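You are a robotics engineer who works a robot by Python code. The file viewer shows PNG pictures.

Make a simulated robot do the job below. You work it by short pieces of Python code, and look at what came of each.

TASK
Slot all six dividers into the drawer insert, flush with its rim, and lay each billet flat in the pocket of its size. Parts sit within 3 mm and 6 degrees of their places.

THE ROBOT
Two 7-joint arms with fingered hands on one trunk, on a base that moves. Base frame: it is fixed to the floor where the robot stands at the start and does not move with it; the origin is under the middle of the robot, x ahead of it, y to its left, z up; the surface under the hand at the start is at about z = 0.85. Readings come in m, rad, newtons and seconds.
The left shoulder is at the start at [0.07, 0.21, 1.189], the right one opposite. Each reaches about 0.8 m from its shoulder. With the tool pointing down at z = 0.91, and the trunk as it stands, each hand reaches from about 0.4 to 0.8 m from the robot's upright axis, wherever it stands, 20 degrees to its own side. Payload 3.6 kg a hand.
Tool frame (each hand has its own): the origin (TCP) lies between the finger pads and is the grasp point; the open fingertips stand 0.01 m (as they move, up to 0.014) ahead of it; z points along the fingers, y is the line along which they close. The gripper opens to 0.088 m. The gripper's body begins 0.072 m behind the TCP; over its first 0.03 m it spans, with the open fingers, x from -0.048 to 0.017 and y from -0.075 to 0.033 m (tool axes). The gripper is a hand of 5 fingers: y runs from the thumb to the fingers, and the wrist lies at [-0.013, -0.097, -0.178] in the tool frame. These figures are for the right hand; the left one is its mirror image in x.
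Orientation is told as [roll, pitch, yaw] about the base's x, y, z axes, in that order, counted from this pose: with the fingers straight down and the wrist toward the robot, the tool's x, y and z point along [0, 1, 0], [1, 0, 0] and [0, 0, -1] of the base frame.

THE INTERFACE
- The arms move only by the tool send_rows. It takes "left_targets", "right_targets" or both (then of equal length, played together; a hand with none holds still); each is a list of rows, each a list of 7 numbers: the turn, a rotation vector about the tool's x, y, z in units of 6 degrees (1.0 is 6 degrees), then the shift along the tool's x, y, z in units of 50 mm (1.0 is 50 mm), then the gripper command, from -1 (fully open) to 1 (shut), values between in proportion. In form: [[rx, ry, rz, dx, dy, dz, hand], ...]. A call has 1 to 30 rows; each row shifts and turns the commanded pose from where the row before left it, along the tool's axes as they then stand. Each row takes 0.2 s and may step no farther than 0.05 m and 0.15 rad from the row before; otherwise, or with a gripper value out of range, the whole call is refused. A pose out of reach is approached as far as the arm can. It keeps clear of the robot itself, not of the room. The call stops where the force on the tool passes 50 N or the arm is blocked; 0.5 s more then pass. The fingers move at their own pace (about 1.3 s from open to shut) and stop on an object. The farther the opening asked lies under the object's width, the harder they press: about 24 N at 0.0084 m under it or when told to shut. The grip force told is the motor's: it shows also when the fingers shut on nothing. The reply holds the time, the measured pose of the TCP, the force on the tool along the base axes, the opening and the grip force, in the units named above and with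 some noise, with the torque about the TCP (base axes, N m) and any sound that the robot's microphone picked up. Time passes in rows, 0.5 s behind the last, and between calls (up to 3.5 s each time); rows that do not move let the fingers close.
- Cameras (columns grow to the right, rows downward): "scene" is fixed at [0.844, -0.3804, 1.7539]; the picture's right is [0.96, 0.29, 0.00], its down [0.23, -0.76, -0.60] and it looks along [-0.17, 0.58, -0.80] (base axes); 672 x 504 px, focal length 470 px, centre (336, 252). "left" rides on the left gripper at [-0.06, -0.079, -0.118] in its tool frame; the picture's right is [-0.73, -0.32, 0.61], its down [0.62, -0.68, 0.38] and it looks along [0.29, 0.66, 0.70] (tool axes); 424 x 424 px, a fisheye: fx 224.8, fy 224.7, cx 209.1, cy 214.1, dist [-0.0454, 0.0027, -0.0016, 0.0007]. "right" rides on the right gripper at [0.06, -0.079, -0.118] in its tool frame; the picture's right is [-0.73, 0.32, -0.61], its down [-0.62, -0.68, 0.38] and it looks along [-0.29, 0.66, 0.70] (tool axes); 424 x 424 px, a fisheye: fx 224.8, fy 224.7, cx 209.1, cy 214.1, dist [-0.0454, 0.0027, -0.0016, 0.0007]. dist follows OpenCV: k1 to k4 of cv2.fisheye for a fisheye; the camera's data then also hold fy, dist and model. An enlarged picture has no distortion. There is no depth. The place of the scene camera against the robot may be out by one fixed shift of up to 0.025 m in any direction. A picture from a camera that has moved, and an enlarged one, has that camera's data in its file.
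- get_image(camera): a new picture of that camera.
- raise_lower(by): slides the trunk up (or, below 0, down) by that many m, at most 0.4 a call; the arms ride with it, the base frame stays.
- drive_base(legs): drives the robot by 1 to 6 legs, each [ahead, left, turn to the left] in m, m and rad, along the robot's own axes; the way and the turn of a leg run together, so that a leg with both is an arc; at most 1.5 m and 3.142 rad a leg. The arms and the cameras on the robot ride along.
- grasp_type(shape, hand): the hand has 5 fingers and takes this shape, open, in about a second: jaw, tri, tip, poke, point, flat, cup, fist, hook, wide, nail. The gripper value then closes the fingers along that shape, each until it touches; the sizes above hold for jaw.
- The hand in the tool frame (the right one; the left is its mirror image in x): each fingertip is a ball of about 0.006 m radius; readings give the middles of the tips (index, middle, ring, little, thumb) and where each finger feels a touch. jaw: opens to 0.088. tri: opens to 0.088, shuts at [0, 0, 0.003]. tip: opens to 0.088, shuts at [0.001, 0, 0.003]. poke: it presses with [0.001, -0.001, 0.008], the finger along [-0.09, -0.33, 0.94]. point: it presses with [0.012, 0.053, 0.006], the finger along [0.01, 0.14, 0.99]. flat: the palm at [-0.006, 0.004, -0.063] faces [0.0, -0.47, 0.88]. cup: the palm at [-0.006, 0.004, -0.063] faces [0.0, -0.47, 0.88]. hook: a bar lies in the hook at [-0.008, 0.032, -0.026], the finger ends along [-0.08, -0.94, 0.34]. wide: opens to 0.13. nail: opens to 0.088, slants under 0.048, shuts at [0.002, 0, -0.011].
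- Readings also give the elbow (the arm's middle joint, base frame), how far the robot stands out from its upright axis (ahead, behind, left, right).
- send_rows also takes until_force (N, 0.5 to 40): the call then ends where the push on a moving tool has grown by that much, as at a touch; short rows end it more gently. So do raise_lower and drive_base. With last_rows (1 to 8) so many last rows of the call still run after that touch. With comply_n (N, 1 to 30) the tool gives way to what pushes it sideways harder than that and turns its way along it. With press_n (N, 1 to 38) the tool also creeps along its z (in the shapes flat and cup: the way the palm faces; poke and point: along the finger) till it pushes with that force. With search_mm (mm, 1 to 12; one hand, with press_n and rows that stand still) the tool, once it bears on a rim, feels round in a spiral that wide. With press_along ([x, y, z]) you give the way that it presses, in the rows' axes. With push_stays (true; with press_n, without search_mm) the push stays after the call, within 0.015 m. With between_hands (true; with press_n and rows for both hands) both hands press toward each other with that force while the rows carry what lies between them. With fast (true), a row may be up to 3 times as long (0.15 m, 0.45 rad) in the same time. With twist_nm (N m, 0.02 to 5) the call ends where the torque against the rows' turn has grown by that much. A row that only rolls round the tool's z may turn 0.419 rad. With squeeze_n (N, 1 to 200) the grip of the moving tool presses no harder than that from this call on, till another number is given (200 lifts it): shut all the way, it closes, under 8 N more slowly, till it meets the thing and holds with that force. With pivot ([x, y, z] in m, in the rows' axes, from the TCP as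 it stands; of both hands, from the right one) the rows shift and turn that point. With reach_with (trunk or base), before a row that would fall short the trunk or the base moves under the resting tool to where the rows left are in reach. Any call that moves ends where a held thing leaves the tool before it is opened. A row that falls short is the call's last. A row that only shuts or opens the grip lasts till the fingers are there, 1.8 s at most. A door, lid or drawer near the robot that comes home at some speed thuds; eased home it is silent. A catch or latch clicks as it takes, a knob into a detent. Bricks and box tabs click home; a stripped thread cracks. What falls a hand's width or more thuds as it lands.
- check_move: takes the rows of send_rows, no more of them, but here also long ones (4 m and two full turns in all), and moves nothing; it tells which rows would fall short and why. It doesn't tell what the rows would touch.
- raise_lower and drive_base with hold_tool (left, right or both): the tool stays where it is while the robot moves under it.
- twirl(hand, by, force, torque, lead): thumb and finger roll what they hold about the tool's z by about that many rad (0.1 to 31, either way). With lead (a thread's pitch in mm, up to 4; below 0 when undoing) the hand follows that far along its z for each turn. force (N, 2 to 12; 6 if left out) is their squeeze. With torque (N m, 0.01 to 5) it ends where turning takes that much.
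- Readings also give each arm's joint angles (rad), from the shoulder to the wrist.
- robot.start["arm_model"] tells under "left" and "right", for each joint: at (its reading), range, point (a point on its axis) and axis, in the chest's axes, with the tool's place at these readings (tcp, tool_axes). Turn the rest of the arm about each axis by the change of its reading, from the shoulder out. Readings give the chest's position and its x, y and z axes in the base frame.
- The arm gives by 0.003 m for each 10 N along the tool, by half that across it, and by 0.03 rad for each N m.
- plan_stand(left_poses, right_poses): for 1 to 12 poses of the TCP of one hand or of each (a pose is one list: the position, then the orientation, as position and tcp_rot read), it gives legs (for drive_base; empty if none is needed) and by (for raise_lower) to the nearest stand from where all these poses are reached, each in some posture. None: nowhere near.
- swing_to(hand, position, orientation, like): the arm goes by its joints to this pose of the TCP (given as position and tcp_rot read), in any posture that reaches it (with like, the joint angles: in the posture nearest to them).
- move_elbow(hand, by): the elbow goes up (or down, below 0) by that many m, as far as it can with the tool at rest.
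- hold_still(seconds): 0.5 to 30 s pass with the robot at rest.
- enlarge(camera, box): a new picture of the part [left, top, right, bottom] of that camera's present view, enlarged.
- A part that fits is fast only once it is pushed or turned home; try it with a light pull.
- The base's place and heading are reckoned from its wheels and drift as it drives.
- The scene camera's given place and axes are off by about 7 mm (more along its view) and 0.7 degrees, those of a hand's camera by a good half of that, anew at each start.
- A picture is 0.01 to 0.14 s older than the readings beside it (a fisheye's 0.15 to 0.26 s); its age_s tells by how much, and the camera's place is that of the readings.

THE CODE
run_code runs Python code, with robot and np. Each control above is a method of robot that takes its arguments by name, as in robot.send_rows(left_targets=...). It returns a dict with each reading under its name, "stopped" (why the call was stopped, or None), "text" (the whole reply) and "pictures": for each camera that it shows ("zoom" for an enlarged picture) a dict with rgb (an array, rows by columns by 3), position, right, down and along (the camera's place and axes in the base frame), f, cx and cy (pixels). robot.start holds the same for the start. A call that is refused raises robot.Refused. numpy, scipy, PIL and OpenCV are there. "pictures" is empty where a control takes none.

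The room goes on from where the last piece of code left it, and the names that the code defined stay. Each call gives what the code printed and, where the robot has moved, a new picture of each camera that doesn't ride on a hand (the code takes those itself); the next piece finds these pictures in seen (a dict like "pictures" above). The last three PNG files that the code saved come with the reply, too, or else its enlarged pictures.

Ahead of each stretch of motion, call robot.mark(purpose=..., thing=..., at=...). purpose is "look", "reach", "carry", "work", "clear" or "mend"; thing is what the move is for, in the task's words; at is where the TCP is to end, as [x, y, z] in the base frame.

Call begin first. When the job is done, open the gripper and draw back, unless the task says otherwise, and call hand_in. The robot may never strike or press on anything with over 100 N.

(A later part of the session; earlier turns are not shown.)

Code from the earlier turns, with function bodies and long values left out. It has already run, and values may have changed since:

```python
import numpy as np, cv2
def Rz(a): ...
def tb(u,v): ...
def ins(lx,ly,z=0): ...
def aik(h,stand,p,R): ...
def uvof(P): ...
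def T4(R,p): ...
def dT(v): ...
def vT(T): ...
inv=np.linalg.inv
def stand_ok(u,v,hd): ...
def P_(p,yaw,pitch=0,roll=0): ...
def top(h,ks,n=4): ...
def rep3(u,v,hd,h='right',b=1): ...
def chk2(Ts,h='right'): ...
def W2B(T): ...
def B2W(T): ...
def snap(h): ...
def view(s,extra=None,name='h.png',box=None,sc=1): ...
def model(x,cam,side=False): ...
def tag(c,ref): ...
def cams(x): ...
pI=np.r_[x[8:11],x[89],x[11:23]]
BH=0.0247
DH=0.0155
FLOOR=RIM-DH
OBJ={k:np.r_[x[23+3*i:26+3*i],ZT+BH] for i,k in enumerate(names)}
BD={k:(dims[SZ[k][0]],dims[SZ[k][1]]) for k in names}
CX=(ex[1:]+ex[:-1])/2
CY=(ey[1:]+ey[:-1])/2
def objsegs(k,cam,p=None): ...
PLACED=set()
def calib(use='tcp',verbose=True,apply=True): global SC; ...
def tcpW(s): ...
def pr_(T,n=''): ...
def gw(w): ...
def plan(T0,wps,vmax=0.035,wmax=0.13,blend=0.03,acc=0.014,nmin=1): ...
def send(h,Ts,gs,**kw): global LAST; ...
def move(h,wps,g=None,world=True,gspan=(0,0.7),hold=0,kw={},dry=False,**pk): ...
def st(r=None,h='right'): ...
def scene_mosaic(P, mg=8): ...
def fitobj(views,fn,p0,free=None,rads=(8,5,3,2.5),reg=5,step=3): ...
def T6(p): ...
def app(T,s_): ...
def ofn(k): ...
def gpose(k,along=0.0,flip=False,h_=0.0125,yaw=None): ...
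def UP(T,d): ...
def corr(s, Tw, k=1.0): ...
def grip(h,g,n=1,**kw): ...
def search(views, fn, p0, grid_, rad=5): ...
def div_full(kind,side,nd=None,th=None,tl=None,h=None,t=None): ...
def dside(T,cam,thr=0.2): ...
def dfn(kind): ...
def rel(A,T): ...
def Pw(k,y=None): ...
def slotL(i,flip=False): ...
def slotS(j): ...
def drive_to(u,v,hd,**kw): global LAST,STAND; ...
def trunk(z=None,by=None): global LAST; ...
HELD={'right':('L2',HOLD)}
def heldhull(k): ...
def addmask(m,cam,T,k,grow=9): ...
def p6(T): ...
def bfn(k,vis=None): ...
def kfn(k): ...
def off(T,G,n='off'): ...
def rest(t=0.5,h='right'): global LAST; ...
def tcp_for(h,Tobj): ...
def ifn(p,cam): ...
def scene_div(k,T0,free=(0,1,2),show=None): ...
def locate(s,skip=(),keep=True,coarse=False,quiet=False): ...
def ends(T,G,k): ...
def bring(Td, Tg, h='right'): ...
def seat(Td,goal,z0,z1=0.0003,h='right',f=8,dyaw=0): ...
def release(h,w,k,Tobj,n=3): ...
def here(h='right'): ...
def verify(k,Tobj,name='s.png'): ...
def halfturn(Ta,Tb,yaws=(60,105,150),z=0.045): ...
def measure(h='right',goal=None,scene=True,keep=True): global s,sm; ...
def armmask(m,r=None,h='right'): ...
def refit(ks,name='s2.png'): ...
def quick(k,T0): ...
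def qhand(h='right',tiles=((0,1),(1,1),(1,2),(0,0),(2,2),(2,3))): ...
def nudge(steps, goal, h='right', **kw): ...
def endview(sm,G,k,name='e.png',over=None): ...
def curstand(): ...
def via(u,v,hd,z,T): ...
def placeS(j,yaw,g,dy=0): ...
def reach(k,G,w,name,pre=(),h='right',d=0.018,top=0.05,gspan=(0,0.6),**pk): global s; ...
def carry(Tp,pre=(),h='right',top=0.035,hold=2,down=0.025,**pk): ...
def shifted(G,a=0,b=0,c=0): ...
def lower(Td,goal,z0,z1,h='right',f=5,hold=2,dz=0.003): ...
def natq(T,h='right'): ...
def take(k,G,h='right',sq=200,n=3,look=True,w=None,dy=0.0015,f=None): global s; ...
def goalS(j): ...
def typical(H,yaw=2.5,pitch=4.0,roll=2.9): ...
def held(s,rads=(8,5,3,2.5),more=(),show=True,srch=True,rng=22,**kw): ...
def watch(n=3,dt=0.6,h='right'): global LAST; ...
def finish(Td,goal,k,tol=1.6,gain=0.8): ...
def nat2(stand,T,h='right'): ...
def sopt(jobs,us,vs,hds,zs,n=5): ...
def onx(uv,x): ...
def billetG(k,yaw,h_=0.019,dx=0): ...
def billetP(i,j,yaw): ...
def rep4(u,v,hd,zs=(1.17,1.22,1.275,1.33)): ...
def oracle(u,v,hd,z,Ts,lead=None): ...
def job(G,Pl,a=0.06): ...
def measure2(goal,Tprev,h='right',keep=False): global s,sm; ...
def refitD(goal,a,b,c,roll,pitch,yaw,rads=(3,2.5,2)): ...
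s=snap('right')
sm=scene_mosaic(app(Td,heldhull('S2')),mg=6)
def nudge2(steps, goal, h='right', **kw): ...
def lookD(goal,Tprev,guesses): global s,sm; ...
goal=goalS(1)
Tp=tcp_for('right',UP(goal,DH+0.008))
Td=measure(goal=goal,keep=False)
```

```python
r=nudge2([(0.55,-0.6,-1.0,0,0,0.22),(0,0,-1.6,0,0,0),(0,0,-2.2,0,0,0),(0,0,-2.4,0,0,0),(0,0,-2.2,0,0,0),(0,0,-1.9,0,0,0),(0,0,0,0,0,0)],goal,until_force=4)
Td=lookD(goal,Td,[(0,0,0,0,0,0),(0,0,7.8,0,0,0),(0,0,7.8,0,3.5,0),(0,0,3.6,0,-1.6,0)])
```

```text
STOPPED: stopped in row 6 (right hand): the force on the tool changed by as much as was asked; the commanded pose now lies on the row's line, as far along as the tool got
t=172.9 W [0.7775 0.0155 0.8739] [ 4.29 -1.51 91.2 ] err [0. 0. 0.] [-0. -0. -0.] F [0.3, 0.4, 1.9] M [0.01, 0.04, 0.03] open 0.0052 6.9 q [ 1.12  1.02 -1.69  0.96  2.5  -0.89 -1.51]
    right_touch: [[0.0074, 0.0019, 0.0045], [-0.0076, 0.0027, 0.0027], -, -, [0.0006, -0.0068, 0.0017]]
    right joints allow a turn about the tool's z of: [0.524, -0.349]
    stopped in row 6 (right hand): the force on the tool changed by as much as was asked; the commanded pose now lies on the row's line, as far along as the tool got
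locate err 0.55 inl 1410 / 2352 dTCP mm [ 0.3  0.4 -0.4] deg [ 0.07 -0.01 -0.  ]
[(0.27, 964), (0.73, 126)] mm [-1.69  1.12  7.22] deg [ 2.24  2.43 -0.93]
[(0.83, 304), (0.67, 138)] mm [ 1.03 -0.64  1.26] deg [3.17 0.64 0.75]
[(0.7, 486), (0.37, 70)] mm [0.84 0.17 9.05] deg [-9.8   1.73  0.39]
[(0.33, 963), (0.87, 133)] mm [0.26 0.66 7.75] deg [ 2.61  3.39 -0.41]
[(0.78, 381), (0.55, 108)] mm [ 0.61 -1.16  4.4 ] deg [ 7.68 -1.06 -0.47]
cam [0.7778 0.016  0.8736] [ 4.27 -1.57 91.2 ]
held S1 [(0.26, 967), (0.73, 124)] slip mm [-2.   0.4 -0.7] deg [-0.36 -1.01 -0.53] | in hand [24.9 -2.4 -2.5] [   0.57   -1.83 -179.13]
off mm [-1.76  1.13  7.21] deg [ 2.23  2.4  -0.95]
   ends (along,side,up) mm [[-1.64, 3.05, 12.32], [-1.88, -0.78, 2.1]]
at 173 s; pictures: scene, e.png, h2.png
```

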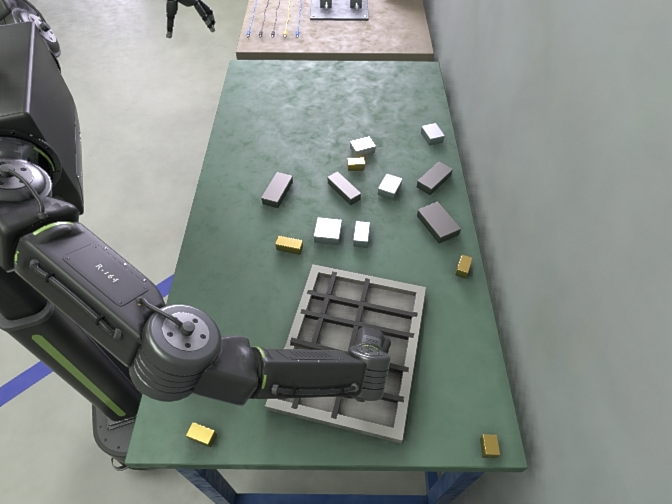

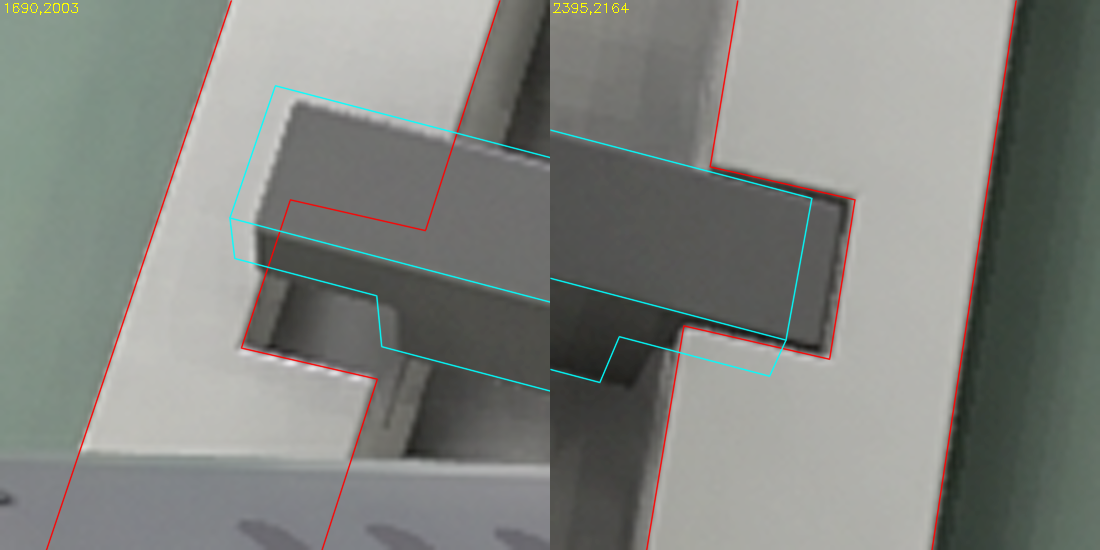

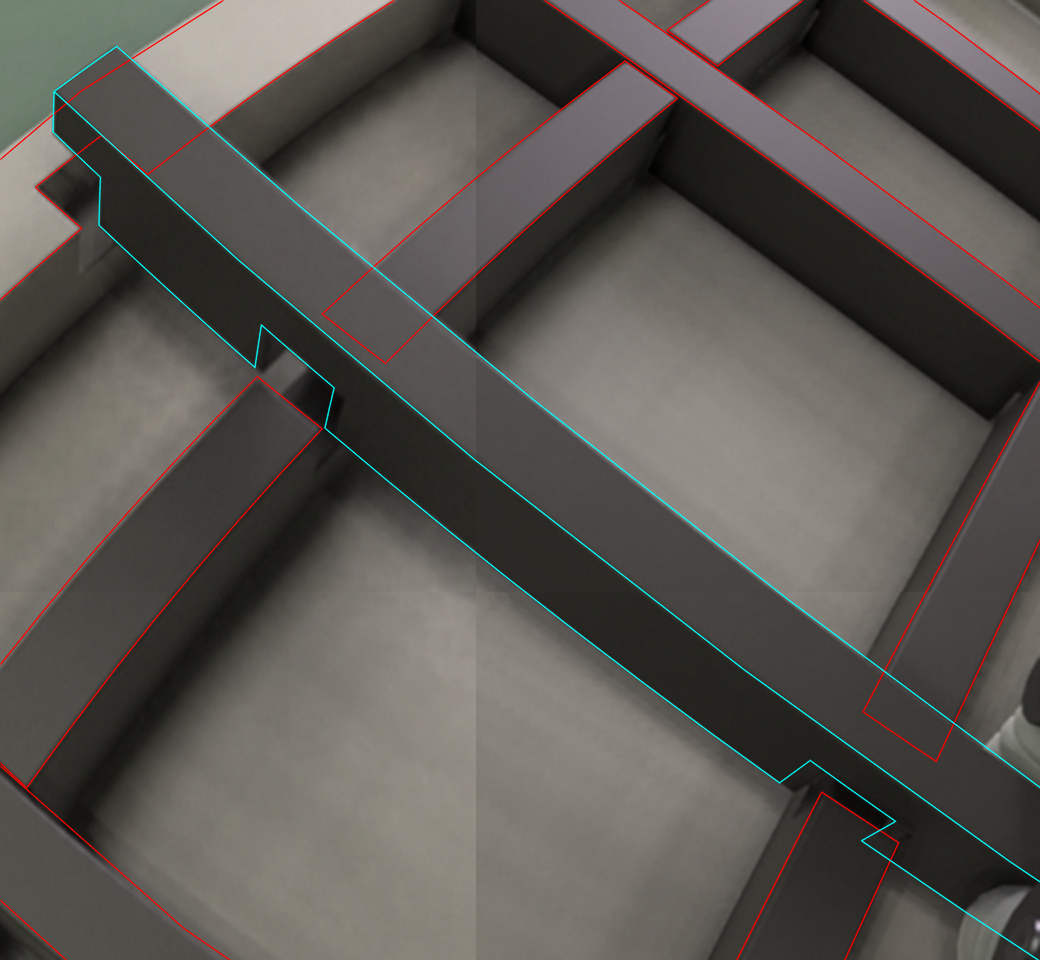

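```python
Td=goal@dT(np.r_[np.radians([2.61,3.39,-0.41]),np.array([0.26,0.66,7.75])*1e-3]); HELD['right']=('S1',inv(tcpW(s))@Td)
r=nudge2([(0,-0.3,-0.4,-0.3,-0.05,0.05)]*4+[(0,0,0,0,0,0)]*2,goal)
def lookD(goal,Tprev,guesses):
    global s,sm
    k=HELD['right'][0]; s=snap('right'); locate(s,keep=False); sm=scene_mosaic(app(Tprev,heldhull(k)),mg=8); sm['m']=armmask(sm['m']); best=[]
    for T0 in [Tprev]+[goal@dT(np.r_[np.radians(g[3:]),np.array(g[:3])*1e-3]) for g in guesses]:
        try:
            p,e=fitobj([s,sm],kfn(k),p6(T0),rads=(8,5,3,2.5,2),step=2); d=off(T6(p),goal,str(e)); best.append((e[0][1]+3*e[1][1]-(500 if abs(d[0,3])>0.0011 else 0),p))
        except Exception as ex: pass
    p=max(best,key=lambda t:t[0])[1]; d=vT(inv(goal)@T6(p)); pr_(tcpW(s),'cam')
    return refitD(goal,*(d[3:]*1e3),*np.degrees(d[:3]))
Td=lookD(goal,Td,[(0,0,6,2,2.5,0),(0,0,4,1,0,0),(0,0,3.6,0,-1.6,0),(0,0,3.6,0,1.6,0)])
```

```text
t=174.2 W [0.7785 0.0139 0.8706] [ 4.17 -0.19 91.54] err [ 1.  -0.5 -1.7] [-0.13  0.12  0.14] F [1.2, 0.8, -0.1] M [-0.02, -0.01, 0.01] open 0.0049 6.5 q [ 1.13  1.02 -1.7   0.96  2.47 -0.88 -1.49]
    right_touch: [[0.0061, 0.0031, 0.0039], [-0.0071, 0.0032, 0.0037], -, -, [0.0, -0.0066, 0.002]]
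    right joints allow a turn about the tool's z of: [0.524, -0.349]
locate err 0.6 inl 1391 / 2389 dTCP mm [-1.   0.3  0.8] deg [0.26 0.02 0.17]
[(0.58, 305), (0.51, 150)] mm [0.79 0.68 6.72] deg [-2.53  2.5  -0.29]
[(0.23, 897), (0.6, 144)] mm [-0.12  0.82  2.33] deg [-1.89  0.13 -0.41]
[(0.25, 934), (0.34, 146)] mm [-0.47 -0.14  3.94] deg [-1.38  0.76 -0.03]
[(0.25, 889), (0.65, 149)] mm [0.54 0.83 2.3 ] deg [-1.85  0.33 -0.28]
[(0.25, 934), (0.34, 146)] mm [-0.47 -0.14  3.94] deg [-1.38  0.76 -0.03]
cam [0.7775 0.0142 0.8715] [ 4.18 -0.45 91.72]
held S1 [(0.25, 934), (0.34, 146)] slip mm [-0.  0. -0.] deg [-0. -0. -0.] | in hand [23.2 -1.8 -1.4] [  -1.92   -3.42 -178.73]
off mm [-0.48 -0.14  3.94] deg [-1.38  0.76 -0.03]
   ends (along,side,up) mm [[-0.47, -0.05, 5.54], [-0.49, -0.23, 2.35]]
at 174 s; pictures: scene, e.png, h2.png
```

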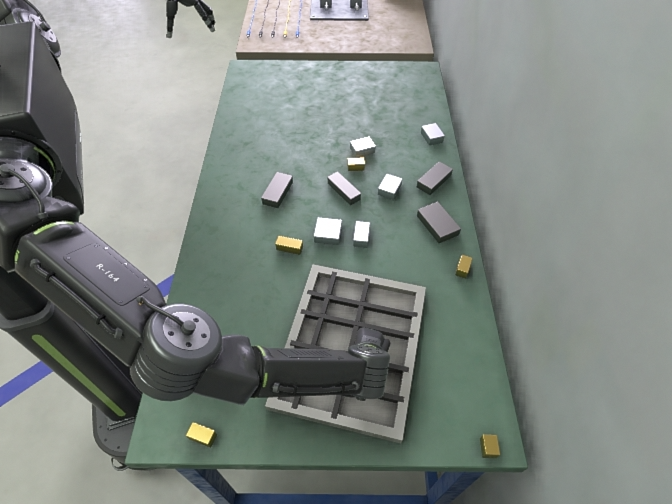

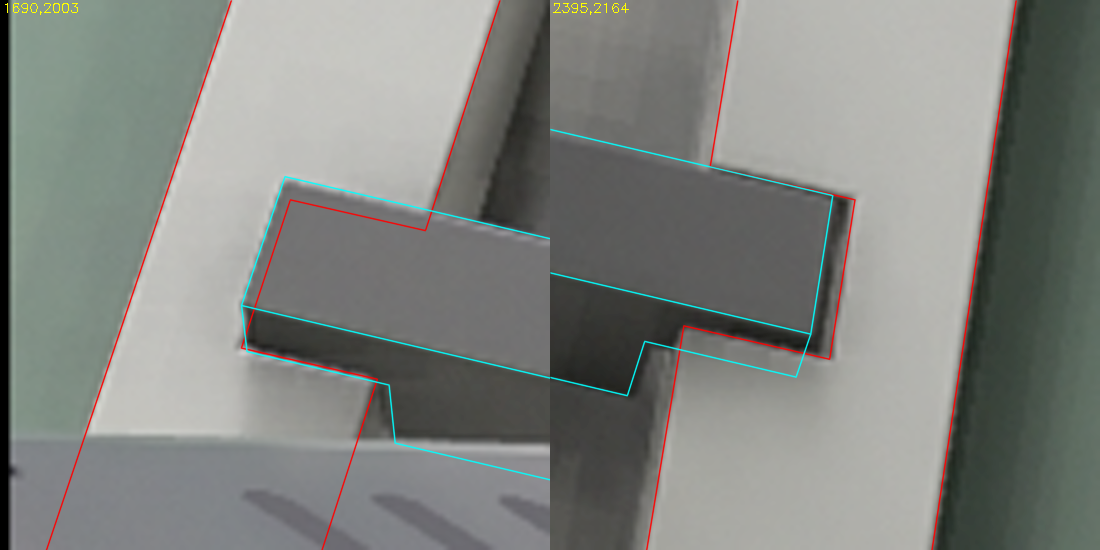

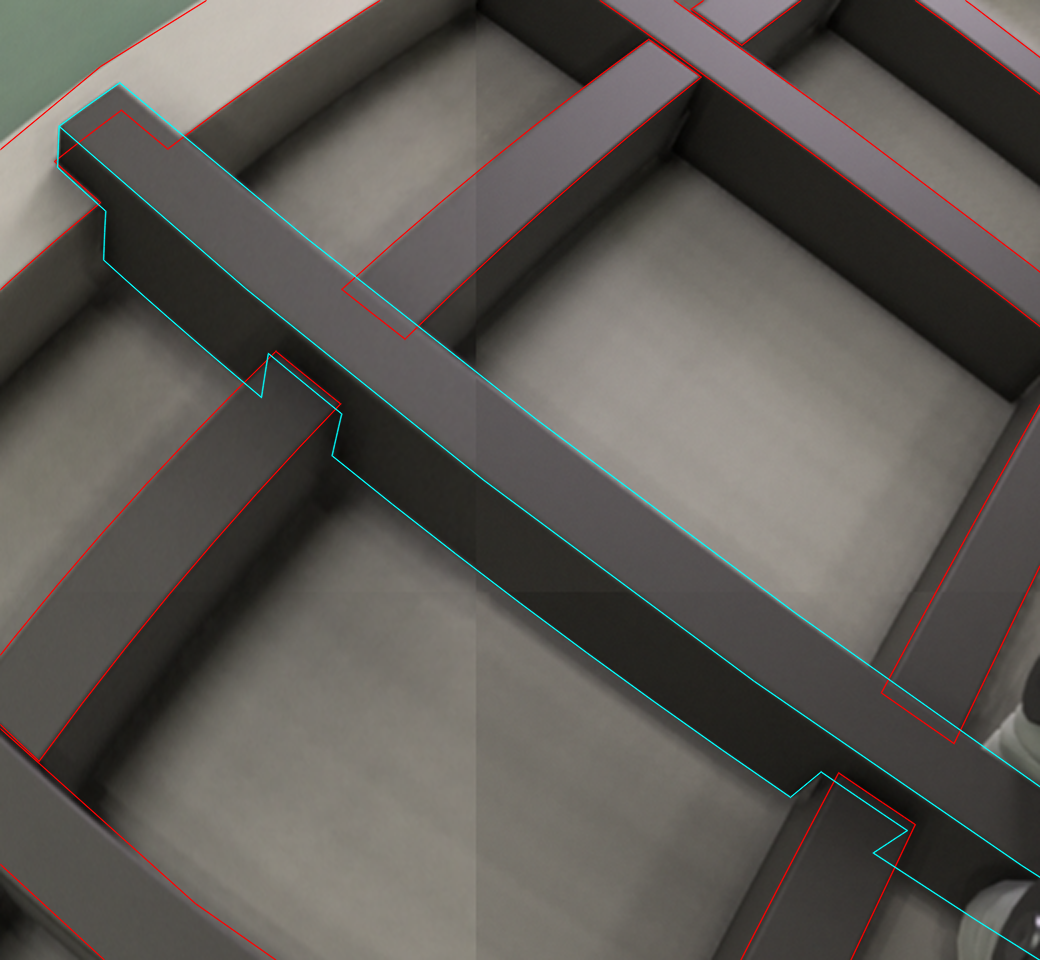

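```python
r=nudge2([(0.4,0,-0.5,0.1,-0.15,0),(0,0,-1.2,0.1,-0.2,0),(0,0,-1.3,0.1,-0.2,0),(0,0,-1.2,0,-0.2,0),(0,0,0,0,0,0)],goal,until_force=5)
s=snap('right'); locate(s,keep=False); sm=scene_mosaic(app(goal,heldhull('S1')),mg=8); sm['m']=armmask(sm['m']); view(s,ofn('S1')(p6(goal),s['cam'])(p6(goal)[:4]),name='h2.png',box=(60,340,600,820),sc=2); endview(sm,goal,'S1'); pr_(tcpW(s))
```

```text
t=175.4 W [0.7774 0.014  0.867 ] [ 3.71 -0.25 91.43] err [-0.5 -0.4 -1.4] [-0.4   0.4   0.02] F [0.0, 0.1, -0.3] M [0.0, 0.01, 0.01] open 0.0049 6.6 q [ 1.12  1.02 -1.7   0.96  2.47 -0.87 -1.51]
    right_touch: [[0.0079, 0.0038, 0.0036], [-0.0071, 0.0023, 0.0028], -, -, [-0.0003, -0.0073, 0.0029]]
    right joints allow a turn about the tool's z of: [0.524, -0.349]
locate err 0.54 inl 1428 / 2428 dTCP mm [ 0.2 -0.2  1.8] deg [ 0.07 -0.05  0.21]
 [0.7776 0.0138 0.8689] [ 3.66 -0.31 91.63]
at 175 s; pictures: scene, h2.png, e.png
```

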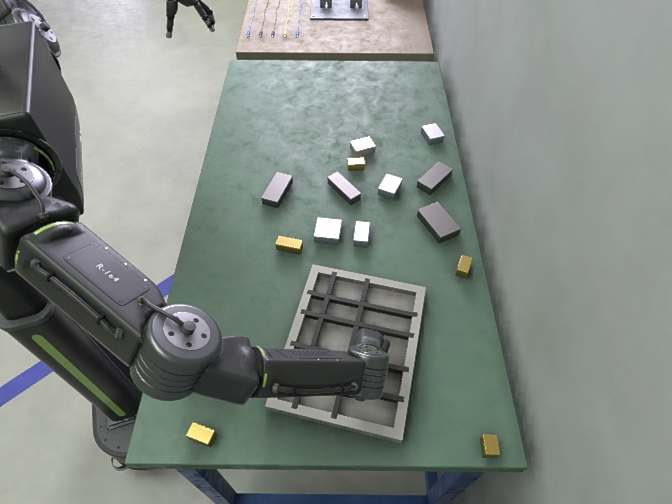

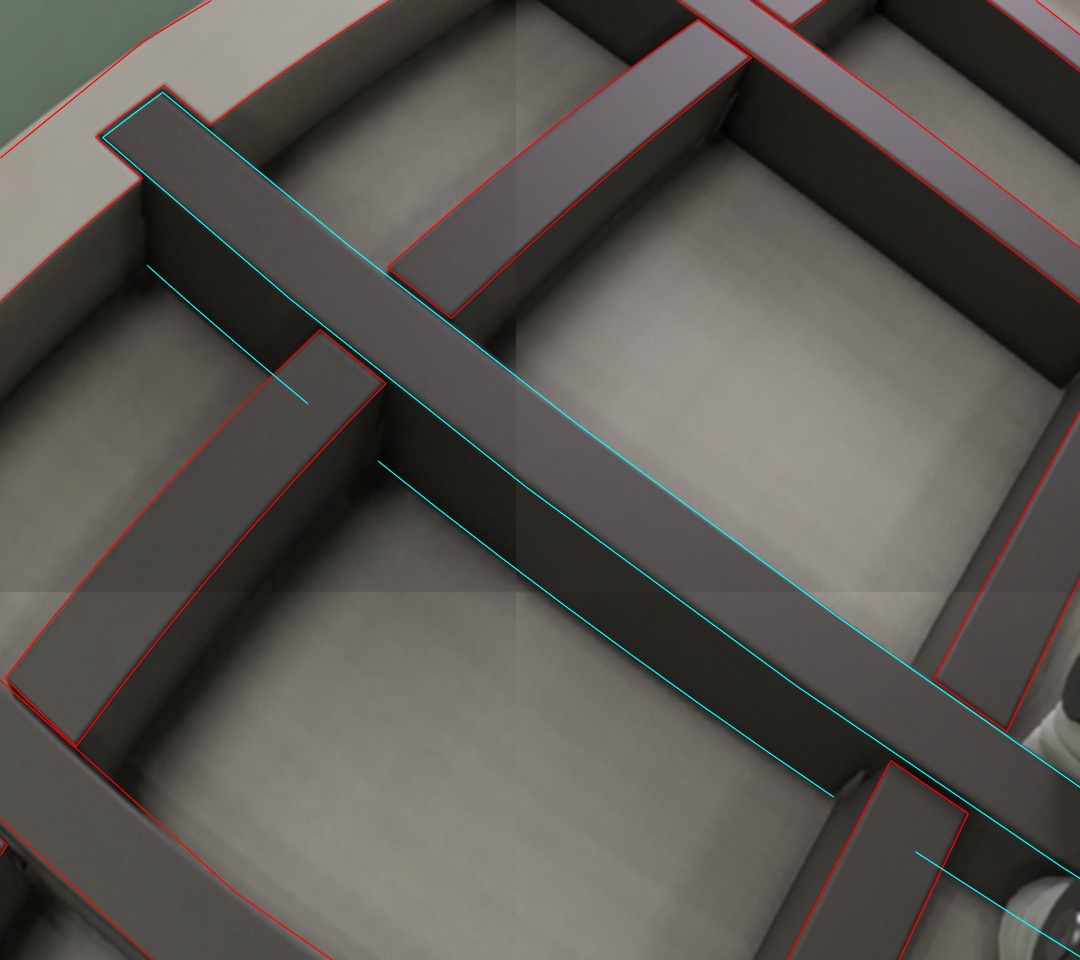

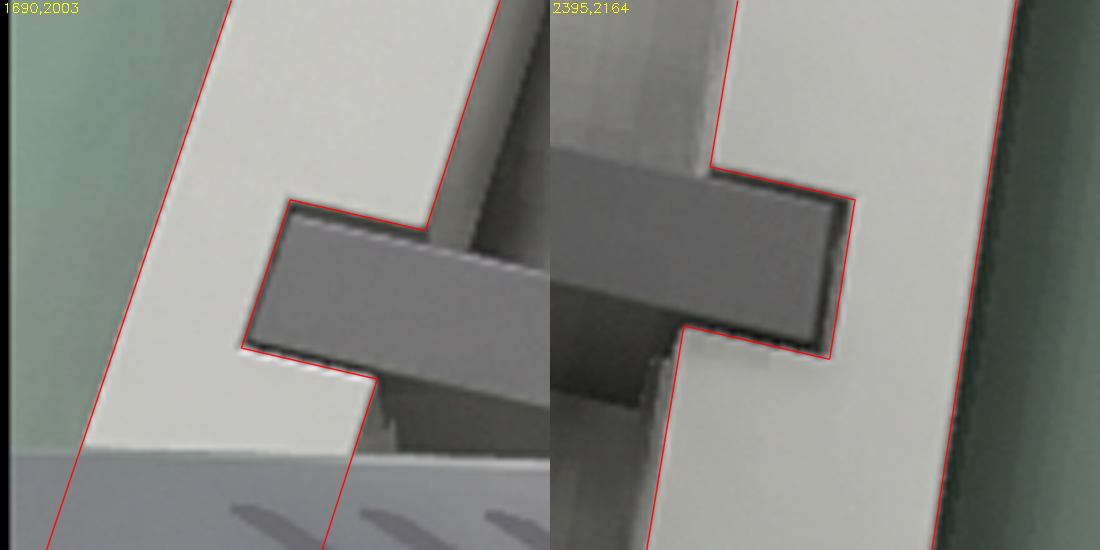

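```python
HG=0.0225; HP=0.026
def billetP(i,j,yaw): return P_(ins(CX[i],CY[j],FLOOR+HP),np.degrees(pI[2])+yaw)
for k in BD: print(k,np.round(np.array(BD[k])*1e3,1),uvof(OBJ[k][:2]).round(3),round(np.degrees(OBJ[k][2]),1))
# grasp options: (billet, grasp yaw, place yaw rel, pinch width)
OPT=[]
for k in BD:
    L,W=BD[k]; a=np.degrees(OBJ[k][2])
    for gy,wd in ((a+90,W),(a,L)):
        if wd>0.07: continue
        for n in (-360,-180,0,180):
            y=gy+n
            if -45<=y<=135:
                if k[:2]=='st': pl=[90]
                elif k[:2]=='al': pl=[0,90] if abs(L-W)<0.003 else ([0] if abs(wd-0.06)<0.003 else [90])
                else: pl=[0] if wd<0.028 else [90]
                for p_ in pl: OPT.append((k,round(y,2),p_,round(wd,4)))
print(OPT)
import time
t0=time.time(); print(nat2((*tb(-0.2,0.4),np.radians(36),1.273),billetG('st1',-2.5,HG)),time.time()-t0)
```

```text
st1 [100.4  45. ] [0.222 0.667] 87.6
st2 [100.4  33.9] [0.397 0.675] -36.2
st3 [100.4  45. ] [0.641 0.716] 64.9
st4 [100.4  60.3] [0.632 0.56 ] 133.7
st5 [100.4  45. ] [0.145 0.174] 10.1
al1 [60.3 45. ] [0.45  0.839] 37.9
al2 [60.3 45. ] [0.656 0.899] 124.6
al3 [60.3 45. ] [0.519 0.682] 81.8
al4 [60.3 60.3] [0.358 0.528] 99.1
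al5 [60.3 33.9] [0.44  0.519] 99.6
br1 [45.  24.9] [0.43  0.767] 21.3
br2 [60.3 24.9] [0.266 0.483] 2.9
br3 [45.  24.9] [0.675 0.425] 84.5
br4 [45.  24.9] [0.136 0.041] -2.6
br5 [33.9 24.9] [0.661 0.027] 105.0
[('st1', np.float64(-2.44), 90, np.float64(0.045)), ('st2', np.float64(53.82), 90, np.float64(0.0339)), ('st3', np.float64(-25.06), 90, np.float64(0.045)), ('st4', np.float64(43.65), 90, np.float64(0.0603)), ('st5', np.float64(100.1), 90, np.float64(0.045)), ('al1', np.float64(127.87), 90, np.float64(0.045)), ('al1', np.float64(37.87), 0, np.float64(0.0603)), ('al2', np.float64(34.63), 90, np.float64(0.045)), ('al2', np.float64(124.63), 0, np.float64(0.0603)), ('al3', np.float64(-8.21), 90, np.float64(0.045)), ('al3', np.float64(81.79), 0, np.float64(0.0603)), ('al4', np.float64(9.08), 0, np.float64(0.0603)), ('al4', np.float64(9.08), 90, np.float64(0.0603)), ('al4', np.float64(99.08), 0, np.float64(0.0603)), ('al4', np.float64(99.08), 90, np.float64(0.0603)), ('al5', np.float64(9.59), 90, np.float64(0.0339)), ('al5', np.float64(99.59), 0, np.float64(0.0603)), ('br1', np.float64(111.25), 0, np.float64(0.0249)), ('br1', np.float64(21.25), 90, np.float64(0.045)), ('br2', np.float64(92.89), 0, np.float64(0.0249)), ('br2', np.float64(2.89), 90, np.float64(0.0603)), ('br3', np.float64(-5.47), 0, np.float64(0.0249)), ('br3', np.float64(84.53), 90, np.float64(0.045)), ('br4', np.float64(87.38), 0, np.float64(0.0249)), ('br4', np.float64(-2.62), 90, np.float64(0.045)), ('br5', np.float64(15.03), 0, np.float64(0.0249)), ('br5', np.float64(105.03), 90, np.float64(0.0339))]
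0.03079390487267286 0.003651857376098633
at 175 s; pictures: none, as the robot has not moved
```

```python
COL={'br':0,'al':1,'st':2}
def rows_for(k):
    w=BD[k][1] if k[:2]!='br' else BD[k][0]
    return [2] if w>0.055 else ([3] if w<0.04 else [0,1,4])
PK=[(i,j,y) for i in range(3) for j in range(5) for y in ((0,90) if i<2 else (90,))]
GT=[billetG(o[0],o[1],HG) for o in OPT]; PT=[billetP(*p) for p in PK]
MG={}
def margins(S):
    if S not in MG:
        st_=(*tb(S[0],S[1]),np.radians(S[2]),S[3]); MG[S]=(np.array([nat2(st_,T) for T in GT]),np.array([nat2(st_,T) for T in PT]))
    return MG[S]
t0=time.time()
for u in (-0.2,-0.14,-0.09,-0.05):
  for v in np.arange(0.32,0.93,0.06):
    for hd in (20,30,40,50,60):
      if stand_ok(u,v,hd):
        for z in (1.17,1.22,1.275): margins((u,round(v,2),hd,z))
print(len(MG),time.time()-t0)
def show(S,th=0.08):
    g,p=margins(S); print('STAND',S)
    print('  g:',' '.join(f'{o[0]}@{o[1]:.0f}>{o[2]}[{m:.2f}]' for o,m in zip(OPT,g) if m>th and o[0] not in PLACED))
    for y in (0,90): print('  place',y,' | '.join(' '.join(f'{max(0,p[PK.index((i,j,y))]):.2f}' if (i,j,y) in PK else '    ' for j in range(5)) for i in range(3)))
SB=(-0.2,0.40,36,1.273); show(SB)
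for i,o in enumerate(OPT):
    b=sorted(((MG[S][0][i],S) for S in MG),reverse=True)[:2]; print(o[0],round(o[1]),o[2],[(round(m,2),tuple(map(float,S))) for m,S in b])
```

```text
546 37.22542929649353
STAND (-0.2, 0.4, 36, 1.273)
  g: st2@54>90[0.22] al4@9>0[0.31] al4@9>90[0.31] al4@99>0[0.84] al4@99>90[0.84] al5@10>90[0.44] al5@100>0[0.28] br2@93>0[0.73] br2@3>90[0.14]
  place 0 0.00 0.35 0.25 0.22 0.24 | 0.20 0.45 0.39 0.35 0.33 |                         
  place 90 0.00 0.78 0.81 0.84 0.88 | 0.55 0.66 0.75 0.80 0.79 | 0.25 0.37 0.39 0.32 0.13
st1 -2 90 [(np.float64(0.25), (-0.2, 0.92, 20.0, 1.275)), (np.float64(0.23), (-0.2, 0.92, 30.0, 1.275))]
st2 54 90 [(np.float64(1.0), (-0.2, 0.92, 30.0, 1.275)), (np.float64(0.95), (-0.2, 0.92, 40.0, 1.275))]
st3 -25 90 [(np.float64(0.59), (-0.14, 0.92, 60.0, 1.275)), (np.float64(0.52), (-0.14, 0.86, 60.0, 1.275))]
st4 44 90 [(np.float64(1.0), (-0.09, 0.62, 60.0, 1.275)), (np.float64(0.99), (-0.09, 0.68, 60.0, 1.275))]
st5 100 90 [(np.float64(0.55), (-0.2, 0.44, 20.0, 1.275)), (np.float64(0.47), (-0.2, 0.38, 20.0, 1.275))]
al1 128 90 [(np.float64(0.78), (-0.09, 0.68, 60.0, 1.275)), (np.float64(0.75), (-0.09, 0.74, 60.0, 1.275))]
al1 38 0 [(np.float64(0.84), (-0.2, 0.92, 50.0, 1.275)), (np.float64(0.81), (-0.2, 0.92, 40.0, 1.275))]
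al2 35 90 [(np.float64(0.9), (-0.09, 0.92, 60.0, 1.275)), (np.float64(0.82), (-0.09, 0.86, 60.0, 1.275))]
al2 125 0 [(np.float64(-1.0), (-0.05, 0.92, 40.0, 1.275)), (np.float64(-1.0), (-0.05, 0.92, 40.0, 1.22))]
al3 -8 90 [(np.float64(0.64), (-0.2, 0.92, 40.0, 1.275)), (np.float64(0.64), (-0.2, 0.92, 50.0, 1.275))]
al3 82 0 [(np.float64(0.99), (-0.14, 0.62, 60.0, 1.275)), (np.float64(0.97), (-0.14, 0.68, 60.0, 1.275))]
al4 9 0 [(np.float64(0.91), (-0.2, 0.92, 30.0, 1.275)), (np.float64(0.84), (-0.2, 0.92, 20.0, 1.275))]
al4 9 90 [(np.float64(0.91), (-0.2, 0.92, 30.0, 1.275)), (np.float64(0.84), (-0.2, 0.92, 20.0, 1.275))]
al4 99 0 [(np.float64(0.92), (-0.2, 0.44, 50.0, 1.275)), (np.float64(0.89), (-0.2, 0.38, 60.0, 1.275))]
al4 99 90 [(np.float64(0.92), (-0.2, 0.44, 50.0, 1.275)), (np.float64(0.89), (-0.2, 0.38, 60.0, 1.275))]
al5 10 90 [(np.float64(0.95), (-0.14, 0.92, 30.0, 1.275)), (np.float64(0.93), (-0.2, 0.86, 40.0, 1.275))]
al5 100 0 [(np.float64(0.92), (-0.14, 0.38, 60.0, 1.275)), (np.float64(0.92), (-0.14, 0.5, 50.0, 1.275))]
br1 111 0 [(np.float64(0.87), (-0.14, 0.68, 60.0, 1.275)), (np.float64(0.87), (-0.09, 0.56, 60.0, 1.275))]
br1 21 90 [(np.float64(0.73), (-0.2, 0.92, 50.0, 1.275)), (np.float64(0.69), (-0.2, 0.92, 40.0, 1.275))]
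br2 93 0 [(np.float64(0.82), (-0.2, 0.44, 20.0, 1.275)), (np.float64(0.82), (-0.2, 0.38, 30.0, 1.275))]
br2 3 90 [(np.float64(0.76), (-0.2, 0.92, 20.0, 1.275)), (np.float64(0.63), (-0.2, 0.86, 20.0, 1.275))]
br3 -5 0 [(np.float64(0.75), (-0.09, 0.68, 60.0, 1.275)), (np.float64(0.74), (-0.09, 0.62, 60.0, 1.275))]
br3 85 90 [(np.float64(0.59), (-0.09, 0.44, 60.0, 1.17)), (np.float64(0.57), (-0.09, 0.38, 60.0, 1.17))]
br4 87 0 [(np.float64(0.16), (-0.2, 0.62, 20.0, 1.275)), (np.float64(-0.04), (-0.09, 0.68, 20.0, 1.275))]
br4 -3 90 [(np.float64(0.28), (-0.09, 0.74, 40.0, 1.275)), (np.float64(0.26), (-0.14, 0.8, 20.0, 1.275))]
br5 15 0 [(np.float64(0.79), (-0.05, 0.38, 40.0, 1.22)), (np.float64(0.79), (-0.05, 0.38, 40.0, 1.17))]
br5 105 90 [(np.float64(-1.0), (-0.05, 0.92, 40.0, 1.275)), (np.float64(-1.0), (-0.05, 0.92, 40.0, 1.22))]
at 175 s; pictures: none, as the robot has not moved
```

```python
def jm(S,k,j,only=None):
    g,p=margins(S); return max([min(g[i],p[PK.index((COL[k[:2]],j,o[2]))]) for i,o in enumerate(OPT) if o[0]==k and (only is None or o[2]==only)])
def best(jobs,n=6):
    out=sorted(((min(jm(S,*j) for j in jobs),S) for S in MG),reverse=True)[:n]
    for m,S in out: print('  ',round(m,2),tuple(map(float,S)),[round(float(jm(S,*j)),2) for j in jobs])
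print('A1'); best([('br5',3),('st4',2),('al3',0),('al5',3),('br3',4)])
print('A2'); best([('br5',3),('st4',2),('al3',0),('al5',3),('br3',0)])
print('A3'); best([('br5',3),('st4',2),('al3',0),('al5',3),('br3',4),('br1',1),('al1',1),('st3',4)])
print('D1'); best([('al2',4),('st3',4),('al1',1),('br1',0)])
print('D2'); best([('al2',4),('st3',4),('al1',1),('br1',4)])
print('D3'); best([('al2',4),('st3',4)])
print('c0r0')
for y in (0,90):
    print(y,[(round(float(m),2),tuple(map(float,S))) for m,S in sorted(((MG[S][1][PK.index((0,0,y))],S) for S in MG),reverse=True)[:5]])
for k,y in (('st5',100.1),('st1',-2.44),('br4',87.38),('br4',-2.62),('br2',92.89),('st2',53.82)):
    G=billetG(k,y,HG); out=[]
    for j in rows_for(k):
        for py in ([90] if k[:2]=='st' else [0 if y>45 else 90]):
            t=chk2([W2B(T) for T in [UP(here(),0.05)]+job(G,billetP(COL[k[:2]],j,py))]); out.append((j,py,t[:70]))
    print(k,y,out)
```

```text
A1
   -1.0 (-0.05, 0.92, 40.0, 1.275) [-1.0, -1.0, -1.0, -1.0, -1.0]
   -1.0 (-0.05, 0.92, 40.0, 1.22) [-1.0, -1.0, -1.0, -1.0, -1.0]
   -1.0 (-0.05, 0.92, 40.0, 1.17) [-1.0, -1.0, -1.0, -1.0, -1.0]
   -1.0 (-0.05, 0.92, 30.0, 1.275) [-1.0, -1.0, -1.0, -1.0, -1.0]
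   -1.0 (-0.05, 0.92, 30.0, 1.22) [-1.0, -1.0, -1.0, -1.0, -1.0]
   -1.0 (-0.05, 0.92, 30.0, 1.17) [-1.0, -1.0, -1.0, -1.0, -1.0]
A2
   -1.0 (-0.05, 0.92, 40.0, 1.275) [-1.0, -1.0, -1.0, -1.0, -1.0]
   -1.0 (-0.05, 0.92, 40.0, 1.22) [-1.0, -1.0, -1.0, -1.0, -1.0]
   -1.0 (-0.05, 0.92, 40.0, 1.17) [-1.0, -1.0, -1.0, -1.0, -1.0]
   -1.0 (-0.05, 0.92, 30.0, 1.275) [-1.0, -1.0, -1.0, -1.0, -1.0]
   -1.0 (-0.05, 0.92, 30.0, 1.22) [-1.0, -1.0, -1.0, -1.0, -1.0]
   -1.0 (-0.05, 0.92, 30.0, 1.17) [-1.0, -1.0, -1.0, -1.0, -1.0]
A3
   -1.0 (-0.05, 0.92, 40.0, 1.275) [-1.0, -1.0, -1.0, -1.0, -1.0, -1.0, -1.0, -1.0]
   -1.0 (-0.05, 0.92, 40.0, 1.22) [-1.0, -1.0, -1.0, -1.0, -1.0, -0.15, -1.0, -1.0]
   -1.0 (-0.05, 0.92, 40.0, 1.17) [-1.0, -1.0, -1.0, -1.0, -1.0, -1.0, -1.0, -1.0]
   -1.0 (-0.05, 0.92, 30.0, 1.275) [-1.0, -1.0, -1.0, -1.0, -1.0, 0.15, -1.0, -1.0]
   -1.0 (-0.05, 0.92, 30.0, 1.22) [-1.0, -1.0, -1.0, -1.0, -1.0, -1.0, -1.0, -1.0]
   -1.0 (-0.05, 0.92, 30.0, 1.17) [-1.0, -1.0, -1.0, -1.0, -1.0, -1.0, -1.0, -1.0]
D1
   -1.0 (-0.05, 0.92, 40.0, 1.275) [-1.0, -1.0, -1.0, -1.0]
   -1.0 (-0.05, 0.92, 40.0, 1.22) [-0.19, -1.0, -1.0, -1.0]
   -1.0 (-0.05, 0.92, 40.0, 1.17) [-1.0, -1.0, -1.0, -1.0]
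   -1.0 (-0.05, 0.92, 30.0, 1.275) [-1.0, -1.0, -1.0, -1.0]
   -1.0 (-0.05, 0.92, 30.0, 1.22) [-0.12, -1.0, -1.0, -1.0]
   -1.0 (-0.05, 0.92, 30.0, 1.17) [-0.09, -1.0, -1.0, -1.0]
D2
   -1.0 (-0.05, 0.92, 40.0, 1.275) [-1.0, -1.0, -1.0, -0.55]
   -1.0 (-0.05, 0.92, 40.0, 1.22) [-0.19, -1.0, -1.0, -1.0]
   -1.0 (-0.05, 0.92, 40.0, 1.17) [-1.0, -1.0, -1.0, -1.0]
   -1.0 (-0.05, 0.92, 30.0, 1.275) [-1.0, -1.0, -1.0, -0.19]
   -1.0 (-0.05, 0.92, 30.0, 1.22) [-0.12, -1.0, -1.0, -1.0]
   -1.0 (-0.05, 0.92, 30.0, 1.17) [-0.09, -1.0, -1.0, -1.0]
D3
   -1.0 (-0.05, 0.92, 40.0, 1.275) [-1.0, -1.0]
   -1.0 (-0.05, 0.92, 40.0, 1.22) [-0.19, -1.0]
   -1.0 (-0.05, 0.92, 40.0, 1.17) [-1.0, -1.0]
   -1.0 (-0.05, 0.92, 30.0, 1.275) [-1.0, -1.0]
   -1.0 (-0.05, 0.92, 30.0, 1.22) [-0.12, -1.0]
   -1.0 (-0.05, 0.92, 30.0, 1.17) [-0.09, -1.0]
c0r0
0 [(0.97, (-0.2, 0.68, 20.0, 1.275)), (0.97, (-0.2, 0.62, 20.0, 1.275)), (0.81, (-0.2, 0.56, 20.0, 1.275)), (0.68, (-0.2, 0.5, 20.0, 1.275)), (0.68, (-0.2, 0.74, 20.0, 1.275))]
90 [(0.76, (-0.14, 0.38, 20.0, 1.275)), (0.71, (-0.2, 0.38, 30.0, 1.275)), (0.7, (-0.09, 0.44, 20.0, 1.275)), (0.69, (-0.2, 0.38, 20.0, 1.275)), (0.69, (-0.14, 0.44, 20.0, 1.275))]
st5 100.1 [(0, 90, 'every row is in reach'), (1, 90, 'every row is in reach'), (4, 90, 'every row is in reach')]
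st1 -2.44 [(0, 90, 'every row is in reach'), (1, 90, 'every row is in reach'), (4, 90, 'every row is in reach')]
br4 87.38 [(0, 0, 'every row is in reach'), (1, 0, 'every row is in reach'), (4, 0, 'every row is in reach')]
br4 -2.62 [(0, 90, 'every row is in reach'), (1, 90, 'every row is in reach'), (4, 90, 'every row is in reach')]
br2 92.89 [(2, 0, 'every row is in reach')]
st2 53.82 [(3, 90, 'every row is in reach')]
at 175 s; pictures: scene
```

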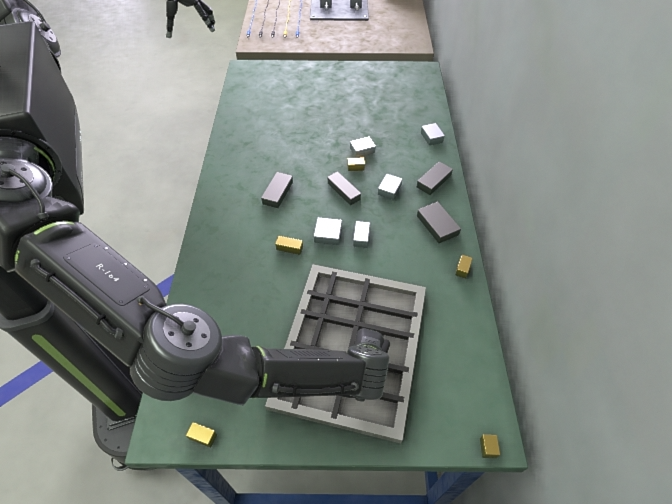

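```python
stB=(*tb(-0.2,0.40),np.radians(36),1.273)
def post(T,st_=stB,n=4):
    Q,m,el=aik('right',st_,T[:3,3],T[:3,:3]); idx=np.argwhere(m>-0.01)
    o=sorted(((m[i,j],i,j) for i,j in idx if i in (0,2)),reverse=True)
    for mm,i,j in o[:n*3:3]: print('    ',i,Q[i,j].round(2),round(mm,2),'elbow',el[j].round(2))
for k,y in (('st5',100.1),('br4',87.38),('br4',-2.62),('st1',-2.44)):
    print(k,y); post(billetG(k,y,HG))
for y in (0,90): print('c0r0',y); post(billetP(0,0,y))
pk=dict(vmax=0.04,wmax=0.14,acc=0.013,blend=0.025)
def seq(jobs,T0=None):
    Ts=[]
    for k,y,j,py in jobs:
        G=billetG(k,y,HG); Pl=billetP(COL[k[:2]],j,py); Ts+=[UP(G,0.05),G,UP(G,0.05),UP(Pl,0.05),Pl,UP(Pl,0.05)]
    return Ts
for jobs in ([('st5',100.1,0,90),('br4',87.38,0,0),('st1',-2.44,1,90)],[('st5',100.1,0,90),('br4',-2.62,0,90),('st1',-2.44,1,90)],[('st1',-2.44,1,90),('br2',92.89,2,0),('al4',9.08,2,0),('st2',53.82,3,90)]):
    try: print(chk2([W2B(T) for T in [UP(here(),0.05)]+seq(jobs)]))
    except Exception as e: print(e)
```

```text
st5 100.1
     2 [ 0.91  1.7  -1.87  2.13  2.05 -0.31 -1.39] 0.38 elbow [ 0.05 -0.52  0.  ]
     2 [ 1.36  1.74 -2.27  2.13  1.92 -0.38 -1.3 ] 0.3 elbow [ 0.04 -0.52 -0.01]
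     0 [-0.9   0.88  0.42  2.13  1.49 -1.   -1.17] 0.25 elbow [-0.06 -0.45 -0.14]
     0 [-0.77  0.68  0.46  2.13  1.39 -1.23 -1.2 ] 0.18 elbow [-0.07 -0.41 -0.18]
br4 87.38
     2 [ 1.24  1.95 -2.2   1.88  2.56 -0.54 -1.94] 0.31 elbow [-0.03 -0.5   0.01]
     2 [ 1.6   2.09 -2.36  1.88  2.19 -0.69 -1.67] 0.2 elbow [-0.07 -0.49 -0.02]
     2 [ 1.69  2.14 -2.39  1.88  2.09 -0.75 -1.61] 0.18 elbow [-0.08 -0.48 -0.04]
     2 [ 1.99  2.34 -2.41  1.88  1.8  -1.02 -1.48] 0.16 elbow [-0.11 -0.44 -0.1 ]
br4 -2.62
     2 [ 1.13  1.92 -2.33  2.31 -0.28 -0.85  2.15] 0.21 elbow [-0.02 -0.51  0.02]
     2 [ 0.4   1.81 -1.75  2.31 -0.37 -0.93  2.45] 0.21 elbow [ 0.05 -0.51  0.04]
     2 [-0.5   1.86 -0.99  2.31 -0.43 -1.02  2.72] 0.21 elbow [ 0.11 -0.51  0.05]
     0 [-0.66 -0.09  0.87  2.31  0.46 -1.13 -0.02] 0.21 elbow [-0.11 -0.21 -0.25]
st1 -2.44
     0 [ 1.39 -0.36 -2.21  1.06  1.16 -1.38  2.31] 0.03 elbow [ 0.34 -0.08 -0.07]
c0r0 0
     0 [-0.54  1.32 -0.1   2.11  0.3  -1.01  1.53] 0.41 elbow [ 0.05 -0.51 -0.08]
     0 [ 0.41  1.52 -1.19  2.11  0.27 -0.94  1.8 ] 0.41 elbow [ 0.09 -0.52 -0.03]
     0 [-0.56  1.1   0.05  2.11  0.31 -1.08  1.27] 0.34 elbow [ 0.02 -0.48 -0.13]
     0 [-0.51  0.88  0.15  2.11  0.3  -1.15  1.02] 0.27 elbow [-0.   -0.45 -0.18]
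c0r0 90
     0 [-0.24  1.45 -0.35  1.64  2.16 -0.71 -1.4 ] 0.7 elbow [ 0.08 -0.51 -0.05]
     0 [-0.38  1.33 -0.08  1.64  1.98 -0.82 -1.31] 0.59 elbow [ 0.07 -0.51 -0.08]
     0 [-0.39  1.2   0.05  1.64  1.83 -0.95 -1.25] 0.47 elbow [ 0.05 -0.5  -0.11]
     0 [-0.34  1.02  0.19  1.64  1.64 -1.14 -1.21] 0.28 elbow [ 0.04 -0.47 -0.16]
SHORT: row 11, 12, 13, 14, 15, 16, 17, 18, 19 (row 11: joint 2, 5 at its end ; short by 0.013 m and 0.105 rad; another posture of the arm reaches the last pose)
SHORT: row 14, 15, 16, 17, 18, 19 (row 14: joint 1, 2 at its end ; short by 0.305 m and 0.942 rad; another posture of the arm reaches the last pose)
every row is in reach
at 175 s; pictures: scene
```

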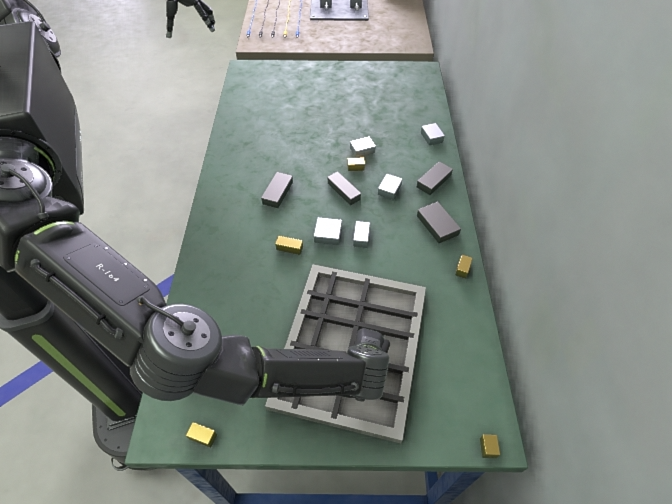

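```python
J={'st5':('st5',100.1,0,90),'st1':('st1',-2.44,1,90),'st2':('st2',53.82,3,90),'br4a':('br4',87.38,0,0),'br4b':('br4',-2.62,0,90),'br2':('br2',92.89,2,0),'al4':('al4',9.08,2,0),'al4b':('al4',9.08,2,90),'al4c':('al4',99.08,2,90),'al4d':('al4',99.08,2,0)}
def tseq(names,T0=None):
    try: t=chk2([W2B(T) for T in [UP(here(),0.05)]+seq([J[n] for n in names])])
    except Exception as e: t=str(e)
    print(names,t[:150])
for n in (['st5','st1','br2'],['st5','br2','st1'],['br4a','st1','br2'],['br4b','st5','st1'],['br4b','br2','st1'],['st2','br4a','st5'],['st2','br4b','st5'],['st2','st5','br4b'],['al4','br4b','st5'],['br2','br4b','st5'],['br2','br4a','st5'],['st1','br4a','st2'],['st1','st5','st2']): tseq(n)
```

```text
['st5', 'st1', 'br2'] every row is in reach
['st5', 'br2', 'st1'] every row is in reach
['br4a', 'st1', 'br2'] every row is in reach
['br4b', 'st5', 'st1'] SHORT: row 14, 15, 16, 17 (row 14: joint 6, 7 at its end ; short by 0.344 m and 0.925 rad; another posture of the arm reaches the last pose)
['br4b', 'br2', 'st1'] SHORT: row 11, 12, 13, 14, 15, 16, 17 (row 11: joint 6, 7 at its end ; short by 0.163 m and 1.1 rad; another posture of the arm reaches the last pose)
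['st2', 'br4a', 'st5'] SHORT: row 11, 12, 13, 17, 18, 19 (row 11: joint 2, 5 at its end ; short by 0.012 m and 0.105 rad; another posture of the arm reaches the last pose)
['st2', 'br4b', 'st5'] every row is in reach
['st2', 'st5', 'br4b'] every row is in reach
['al4', 'br4b', 'st5'] every row is in reach
['br2', 'br4b', 'st5'] every row is in reach
['br2', 'br4a', 'st5'] every row is in reach
['st1', 'br4a', 'st2'] SHORT: row 11, 12, 13, 14, 15, 16, 17, 18, 19 (row 11: joint 2, 5 at its end ; short by 0.013 m and 0.105 rad; another posture of the arm reaches the 
['st1', 'st5', 'st2'] every row is in reach
at 175 s; pictures: scene
```

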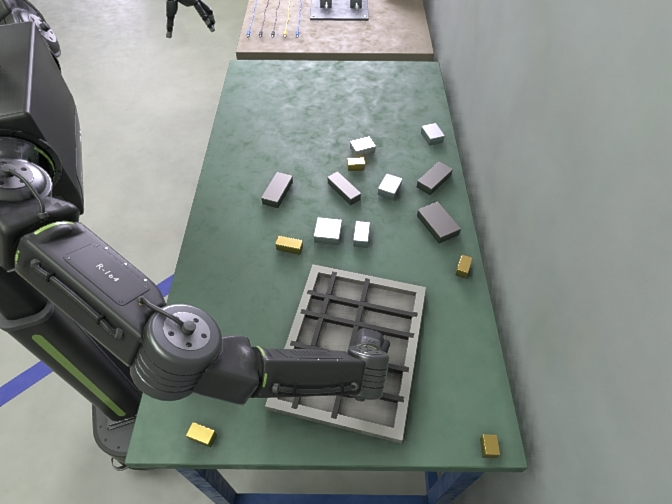

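```python
NAME={'br':'brass billet','al':'aluminium billet','st':'steel billet'}
def gyaw(k,y):
    a=np.degrees(OBJ[k][2]); return a+90*np.round((y-a)/90)
def pinchw(k,y):
    a=np.degrees(OBJ[k][2]); return BD[k][1] if int(np.round((y-a)/90))%2 else BD[k][0]
def bgoal(k,j,y,py):
    # billet pose in its pocket when it was gripped at yaw y and the hand ends at py (rel. insert)
    a=np.degrees(OBJ[k][2]); d=np.degrees(pI[2])+py-gyaw(k,y)
    return T4(Rz(np.radians(a+d)),ins(CX[COL[k[:2]]],CY[j],FLOOR+BH))
def breach(k,y,pre=None,extra=0.016,**pk):
    global BJ
    G=billetG(k,gyaw(k,y),HG); w=pinchw(k,y)
    ok=reach(k,G,min(w+extra,0.086),NAME[k[:2]],pre=[UP(here(),0.045)] if pre is None else pre,top=0.05,**pk)
    BJ=dict(k=k,y=y,w=w); return ok
robot.mark(purpose='clear',thing='divider',at=W2B(UP(here(),0.05))[:3,3].tolist())
release('right',0.022,'S1',goal)
ok=breach('br4',87,pre=[UP(here(),0.06)])
smI=refit(['S1','S2','S3','S4','L1','L2'])
```

```text
t=177.2 W [0.7774 0.014  0.867 ] [ 3.71 -0.25 91.43] err [-0.5 -0.4 -1.4] [-0.4   0.4   0.02] F [-0.2, 0.6, -0.4] M [0.04, 0.01, -0.03] open 0.0201 0.0 q [ 1.12  1.02 -1.7   0.96  2.47 -0.87 -1.51]
    right joints allow a turn about the tool's z of: [0.524, -0.349]
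t=181.3 W [ 0.5402 -0.2117  0.8889] [ 0.34  0.04 87.48] err [ 1.2 -0.2 -1.6] [-0.02  0.34  0.09] F [0.0, -0.6, -1.0] M [0.01, 0.02, -0.03] open 0.0382 0.2 q [ 1.28  2.   -2.19  1.89  2.48 -0.58 -1.87]
    right joints allow a turn about the tool's z of: [1.571, -1.92]
   tips [[0.0088, 0.0256, 0.0046], [-0.0078, 0.0273, 0.0042], [-0.0207, -0.0057, -0.0462], [-0.03, -0.0074, -0.0519], [-0.0005, -0.0273, 0.0032]]
locate err 0.39 inl 670 / 906 dTCP mm [-1.9 -4.   0.9] deg [0.01 0.04 0.1 ]
cam [ 0.5383 -0.2157  0.8898] [ 0.38  0.04 87.57]
goal [ 0.539  -0.2115  0.8725] [ 0.    0.   87.38]
object moved [-0.04 -0.01 -0.16  0.  ] [(0.26, 188)]
insert shift [-0.07  0.07  0.    0.  ] [(0.11, 2164)]
S1 [(0.41, 720)] mm [ 0.75 -0.56  0.  ] deg [ 0.    0.   -0.02]
S2 [(0.39, 675)] mm [ 0.75 -0.03  0.  ] deg [ 0.    0.   -0.11]
S3 [(0.36, 674)] mm [ 0.78 -0.57  0.  ] deg [ 0.    0.   -0.03]
S4 [(0.33, 740)] mm [0.71 0.28 0.  ] deg [0.   0.   0.15]
L1 [(0.45, 773)] mm [-0.72  0.37  0.  ] deg [ 0.    0.   -0.18]
L2 [(0.51, 783)] mm [-0.34  0.46  0.  ] deg [ 0.    0.   -0.15]
at 181 s; pictures: scene, h.png, s2.png
```

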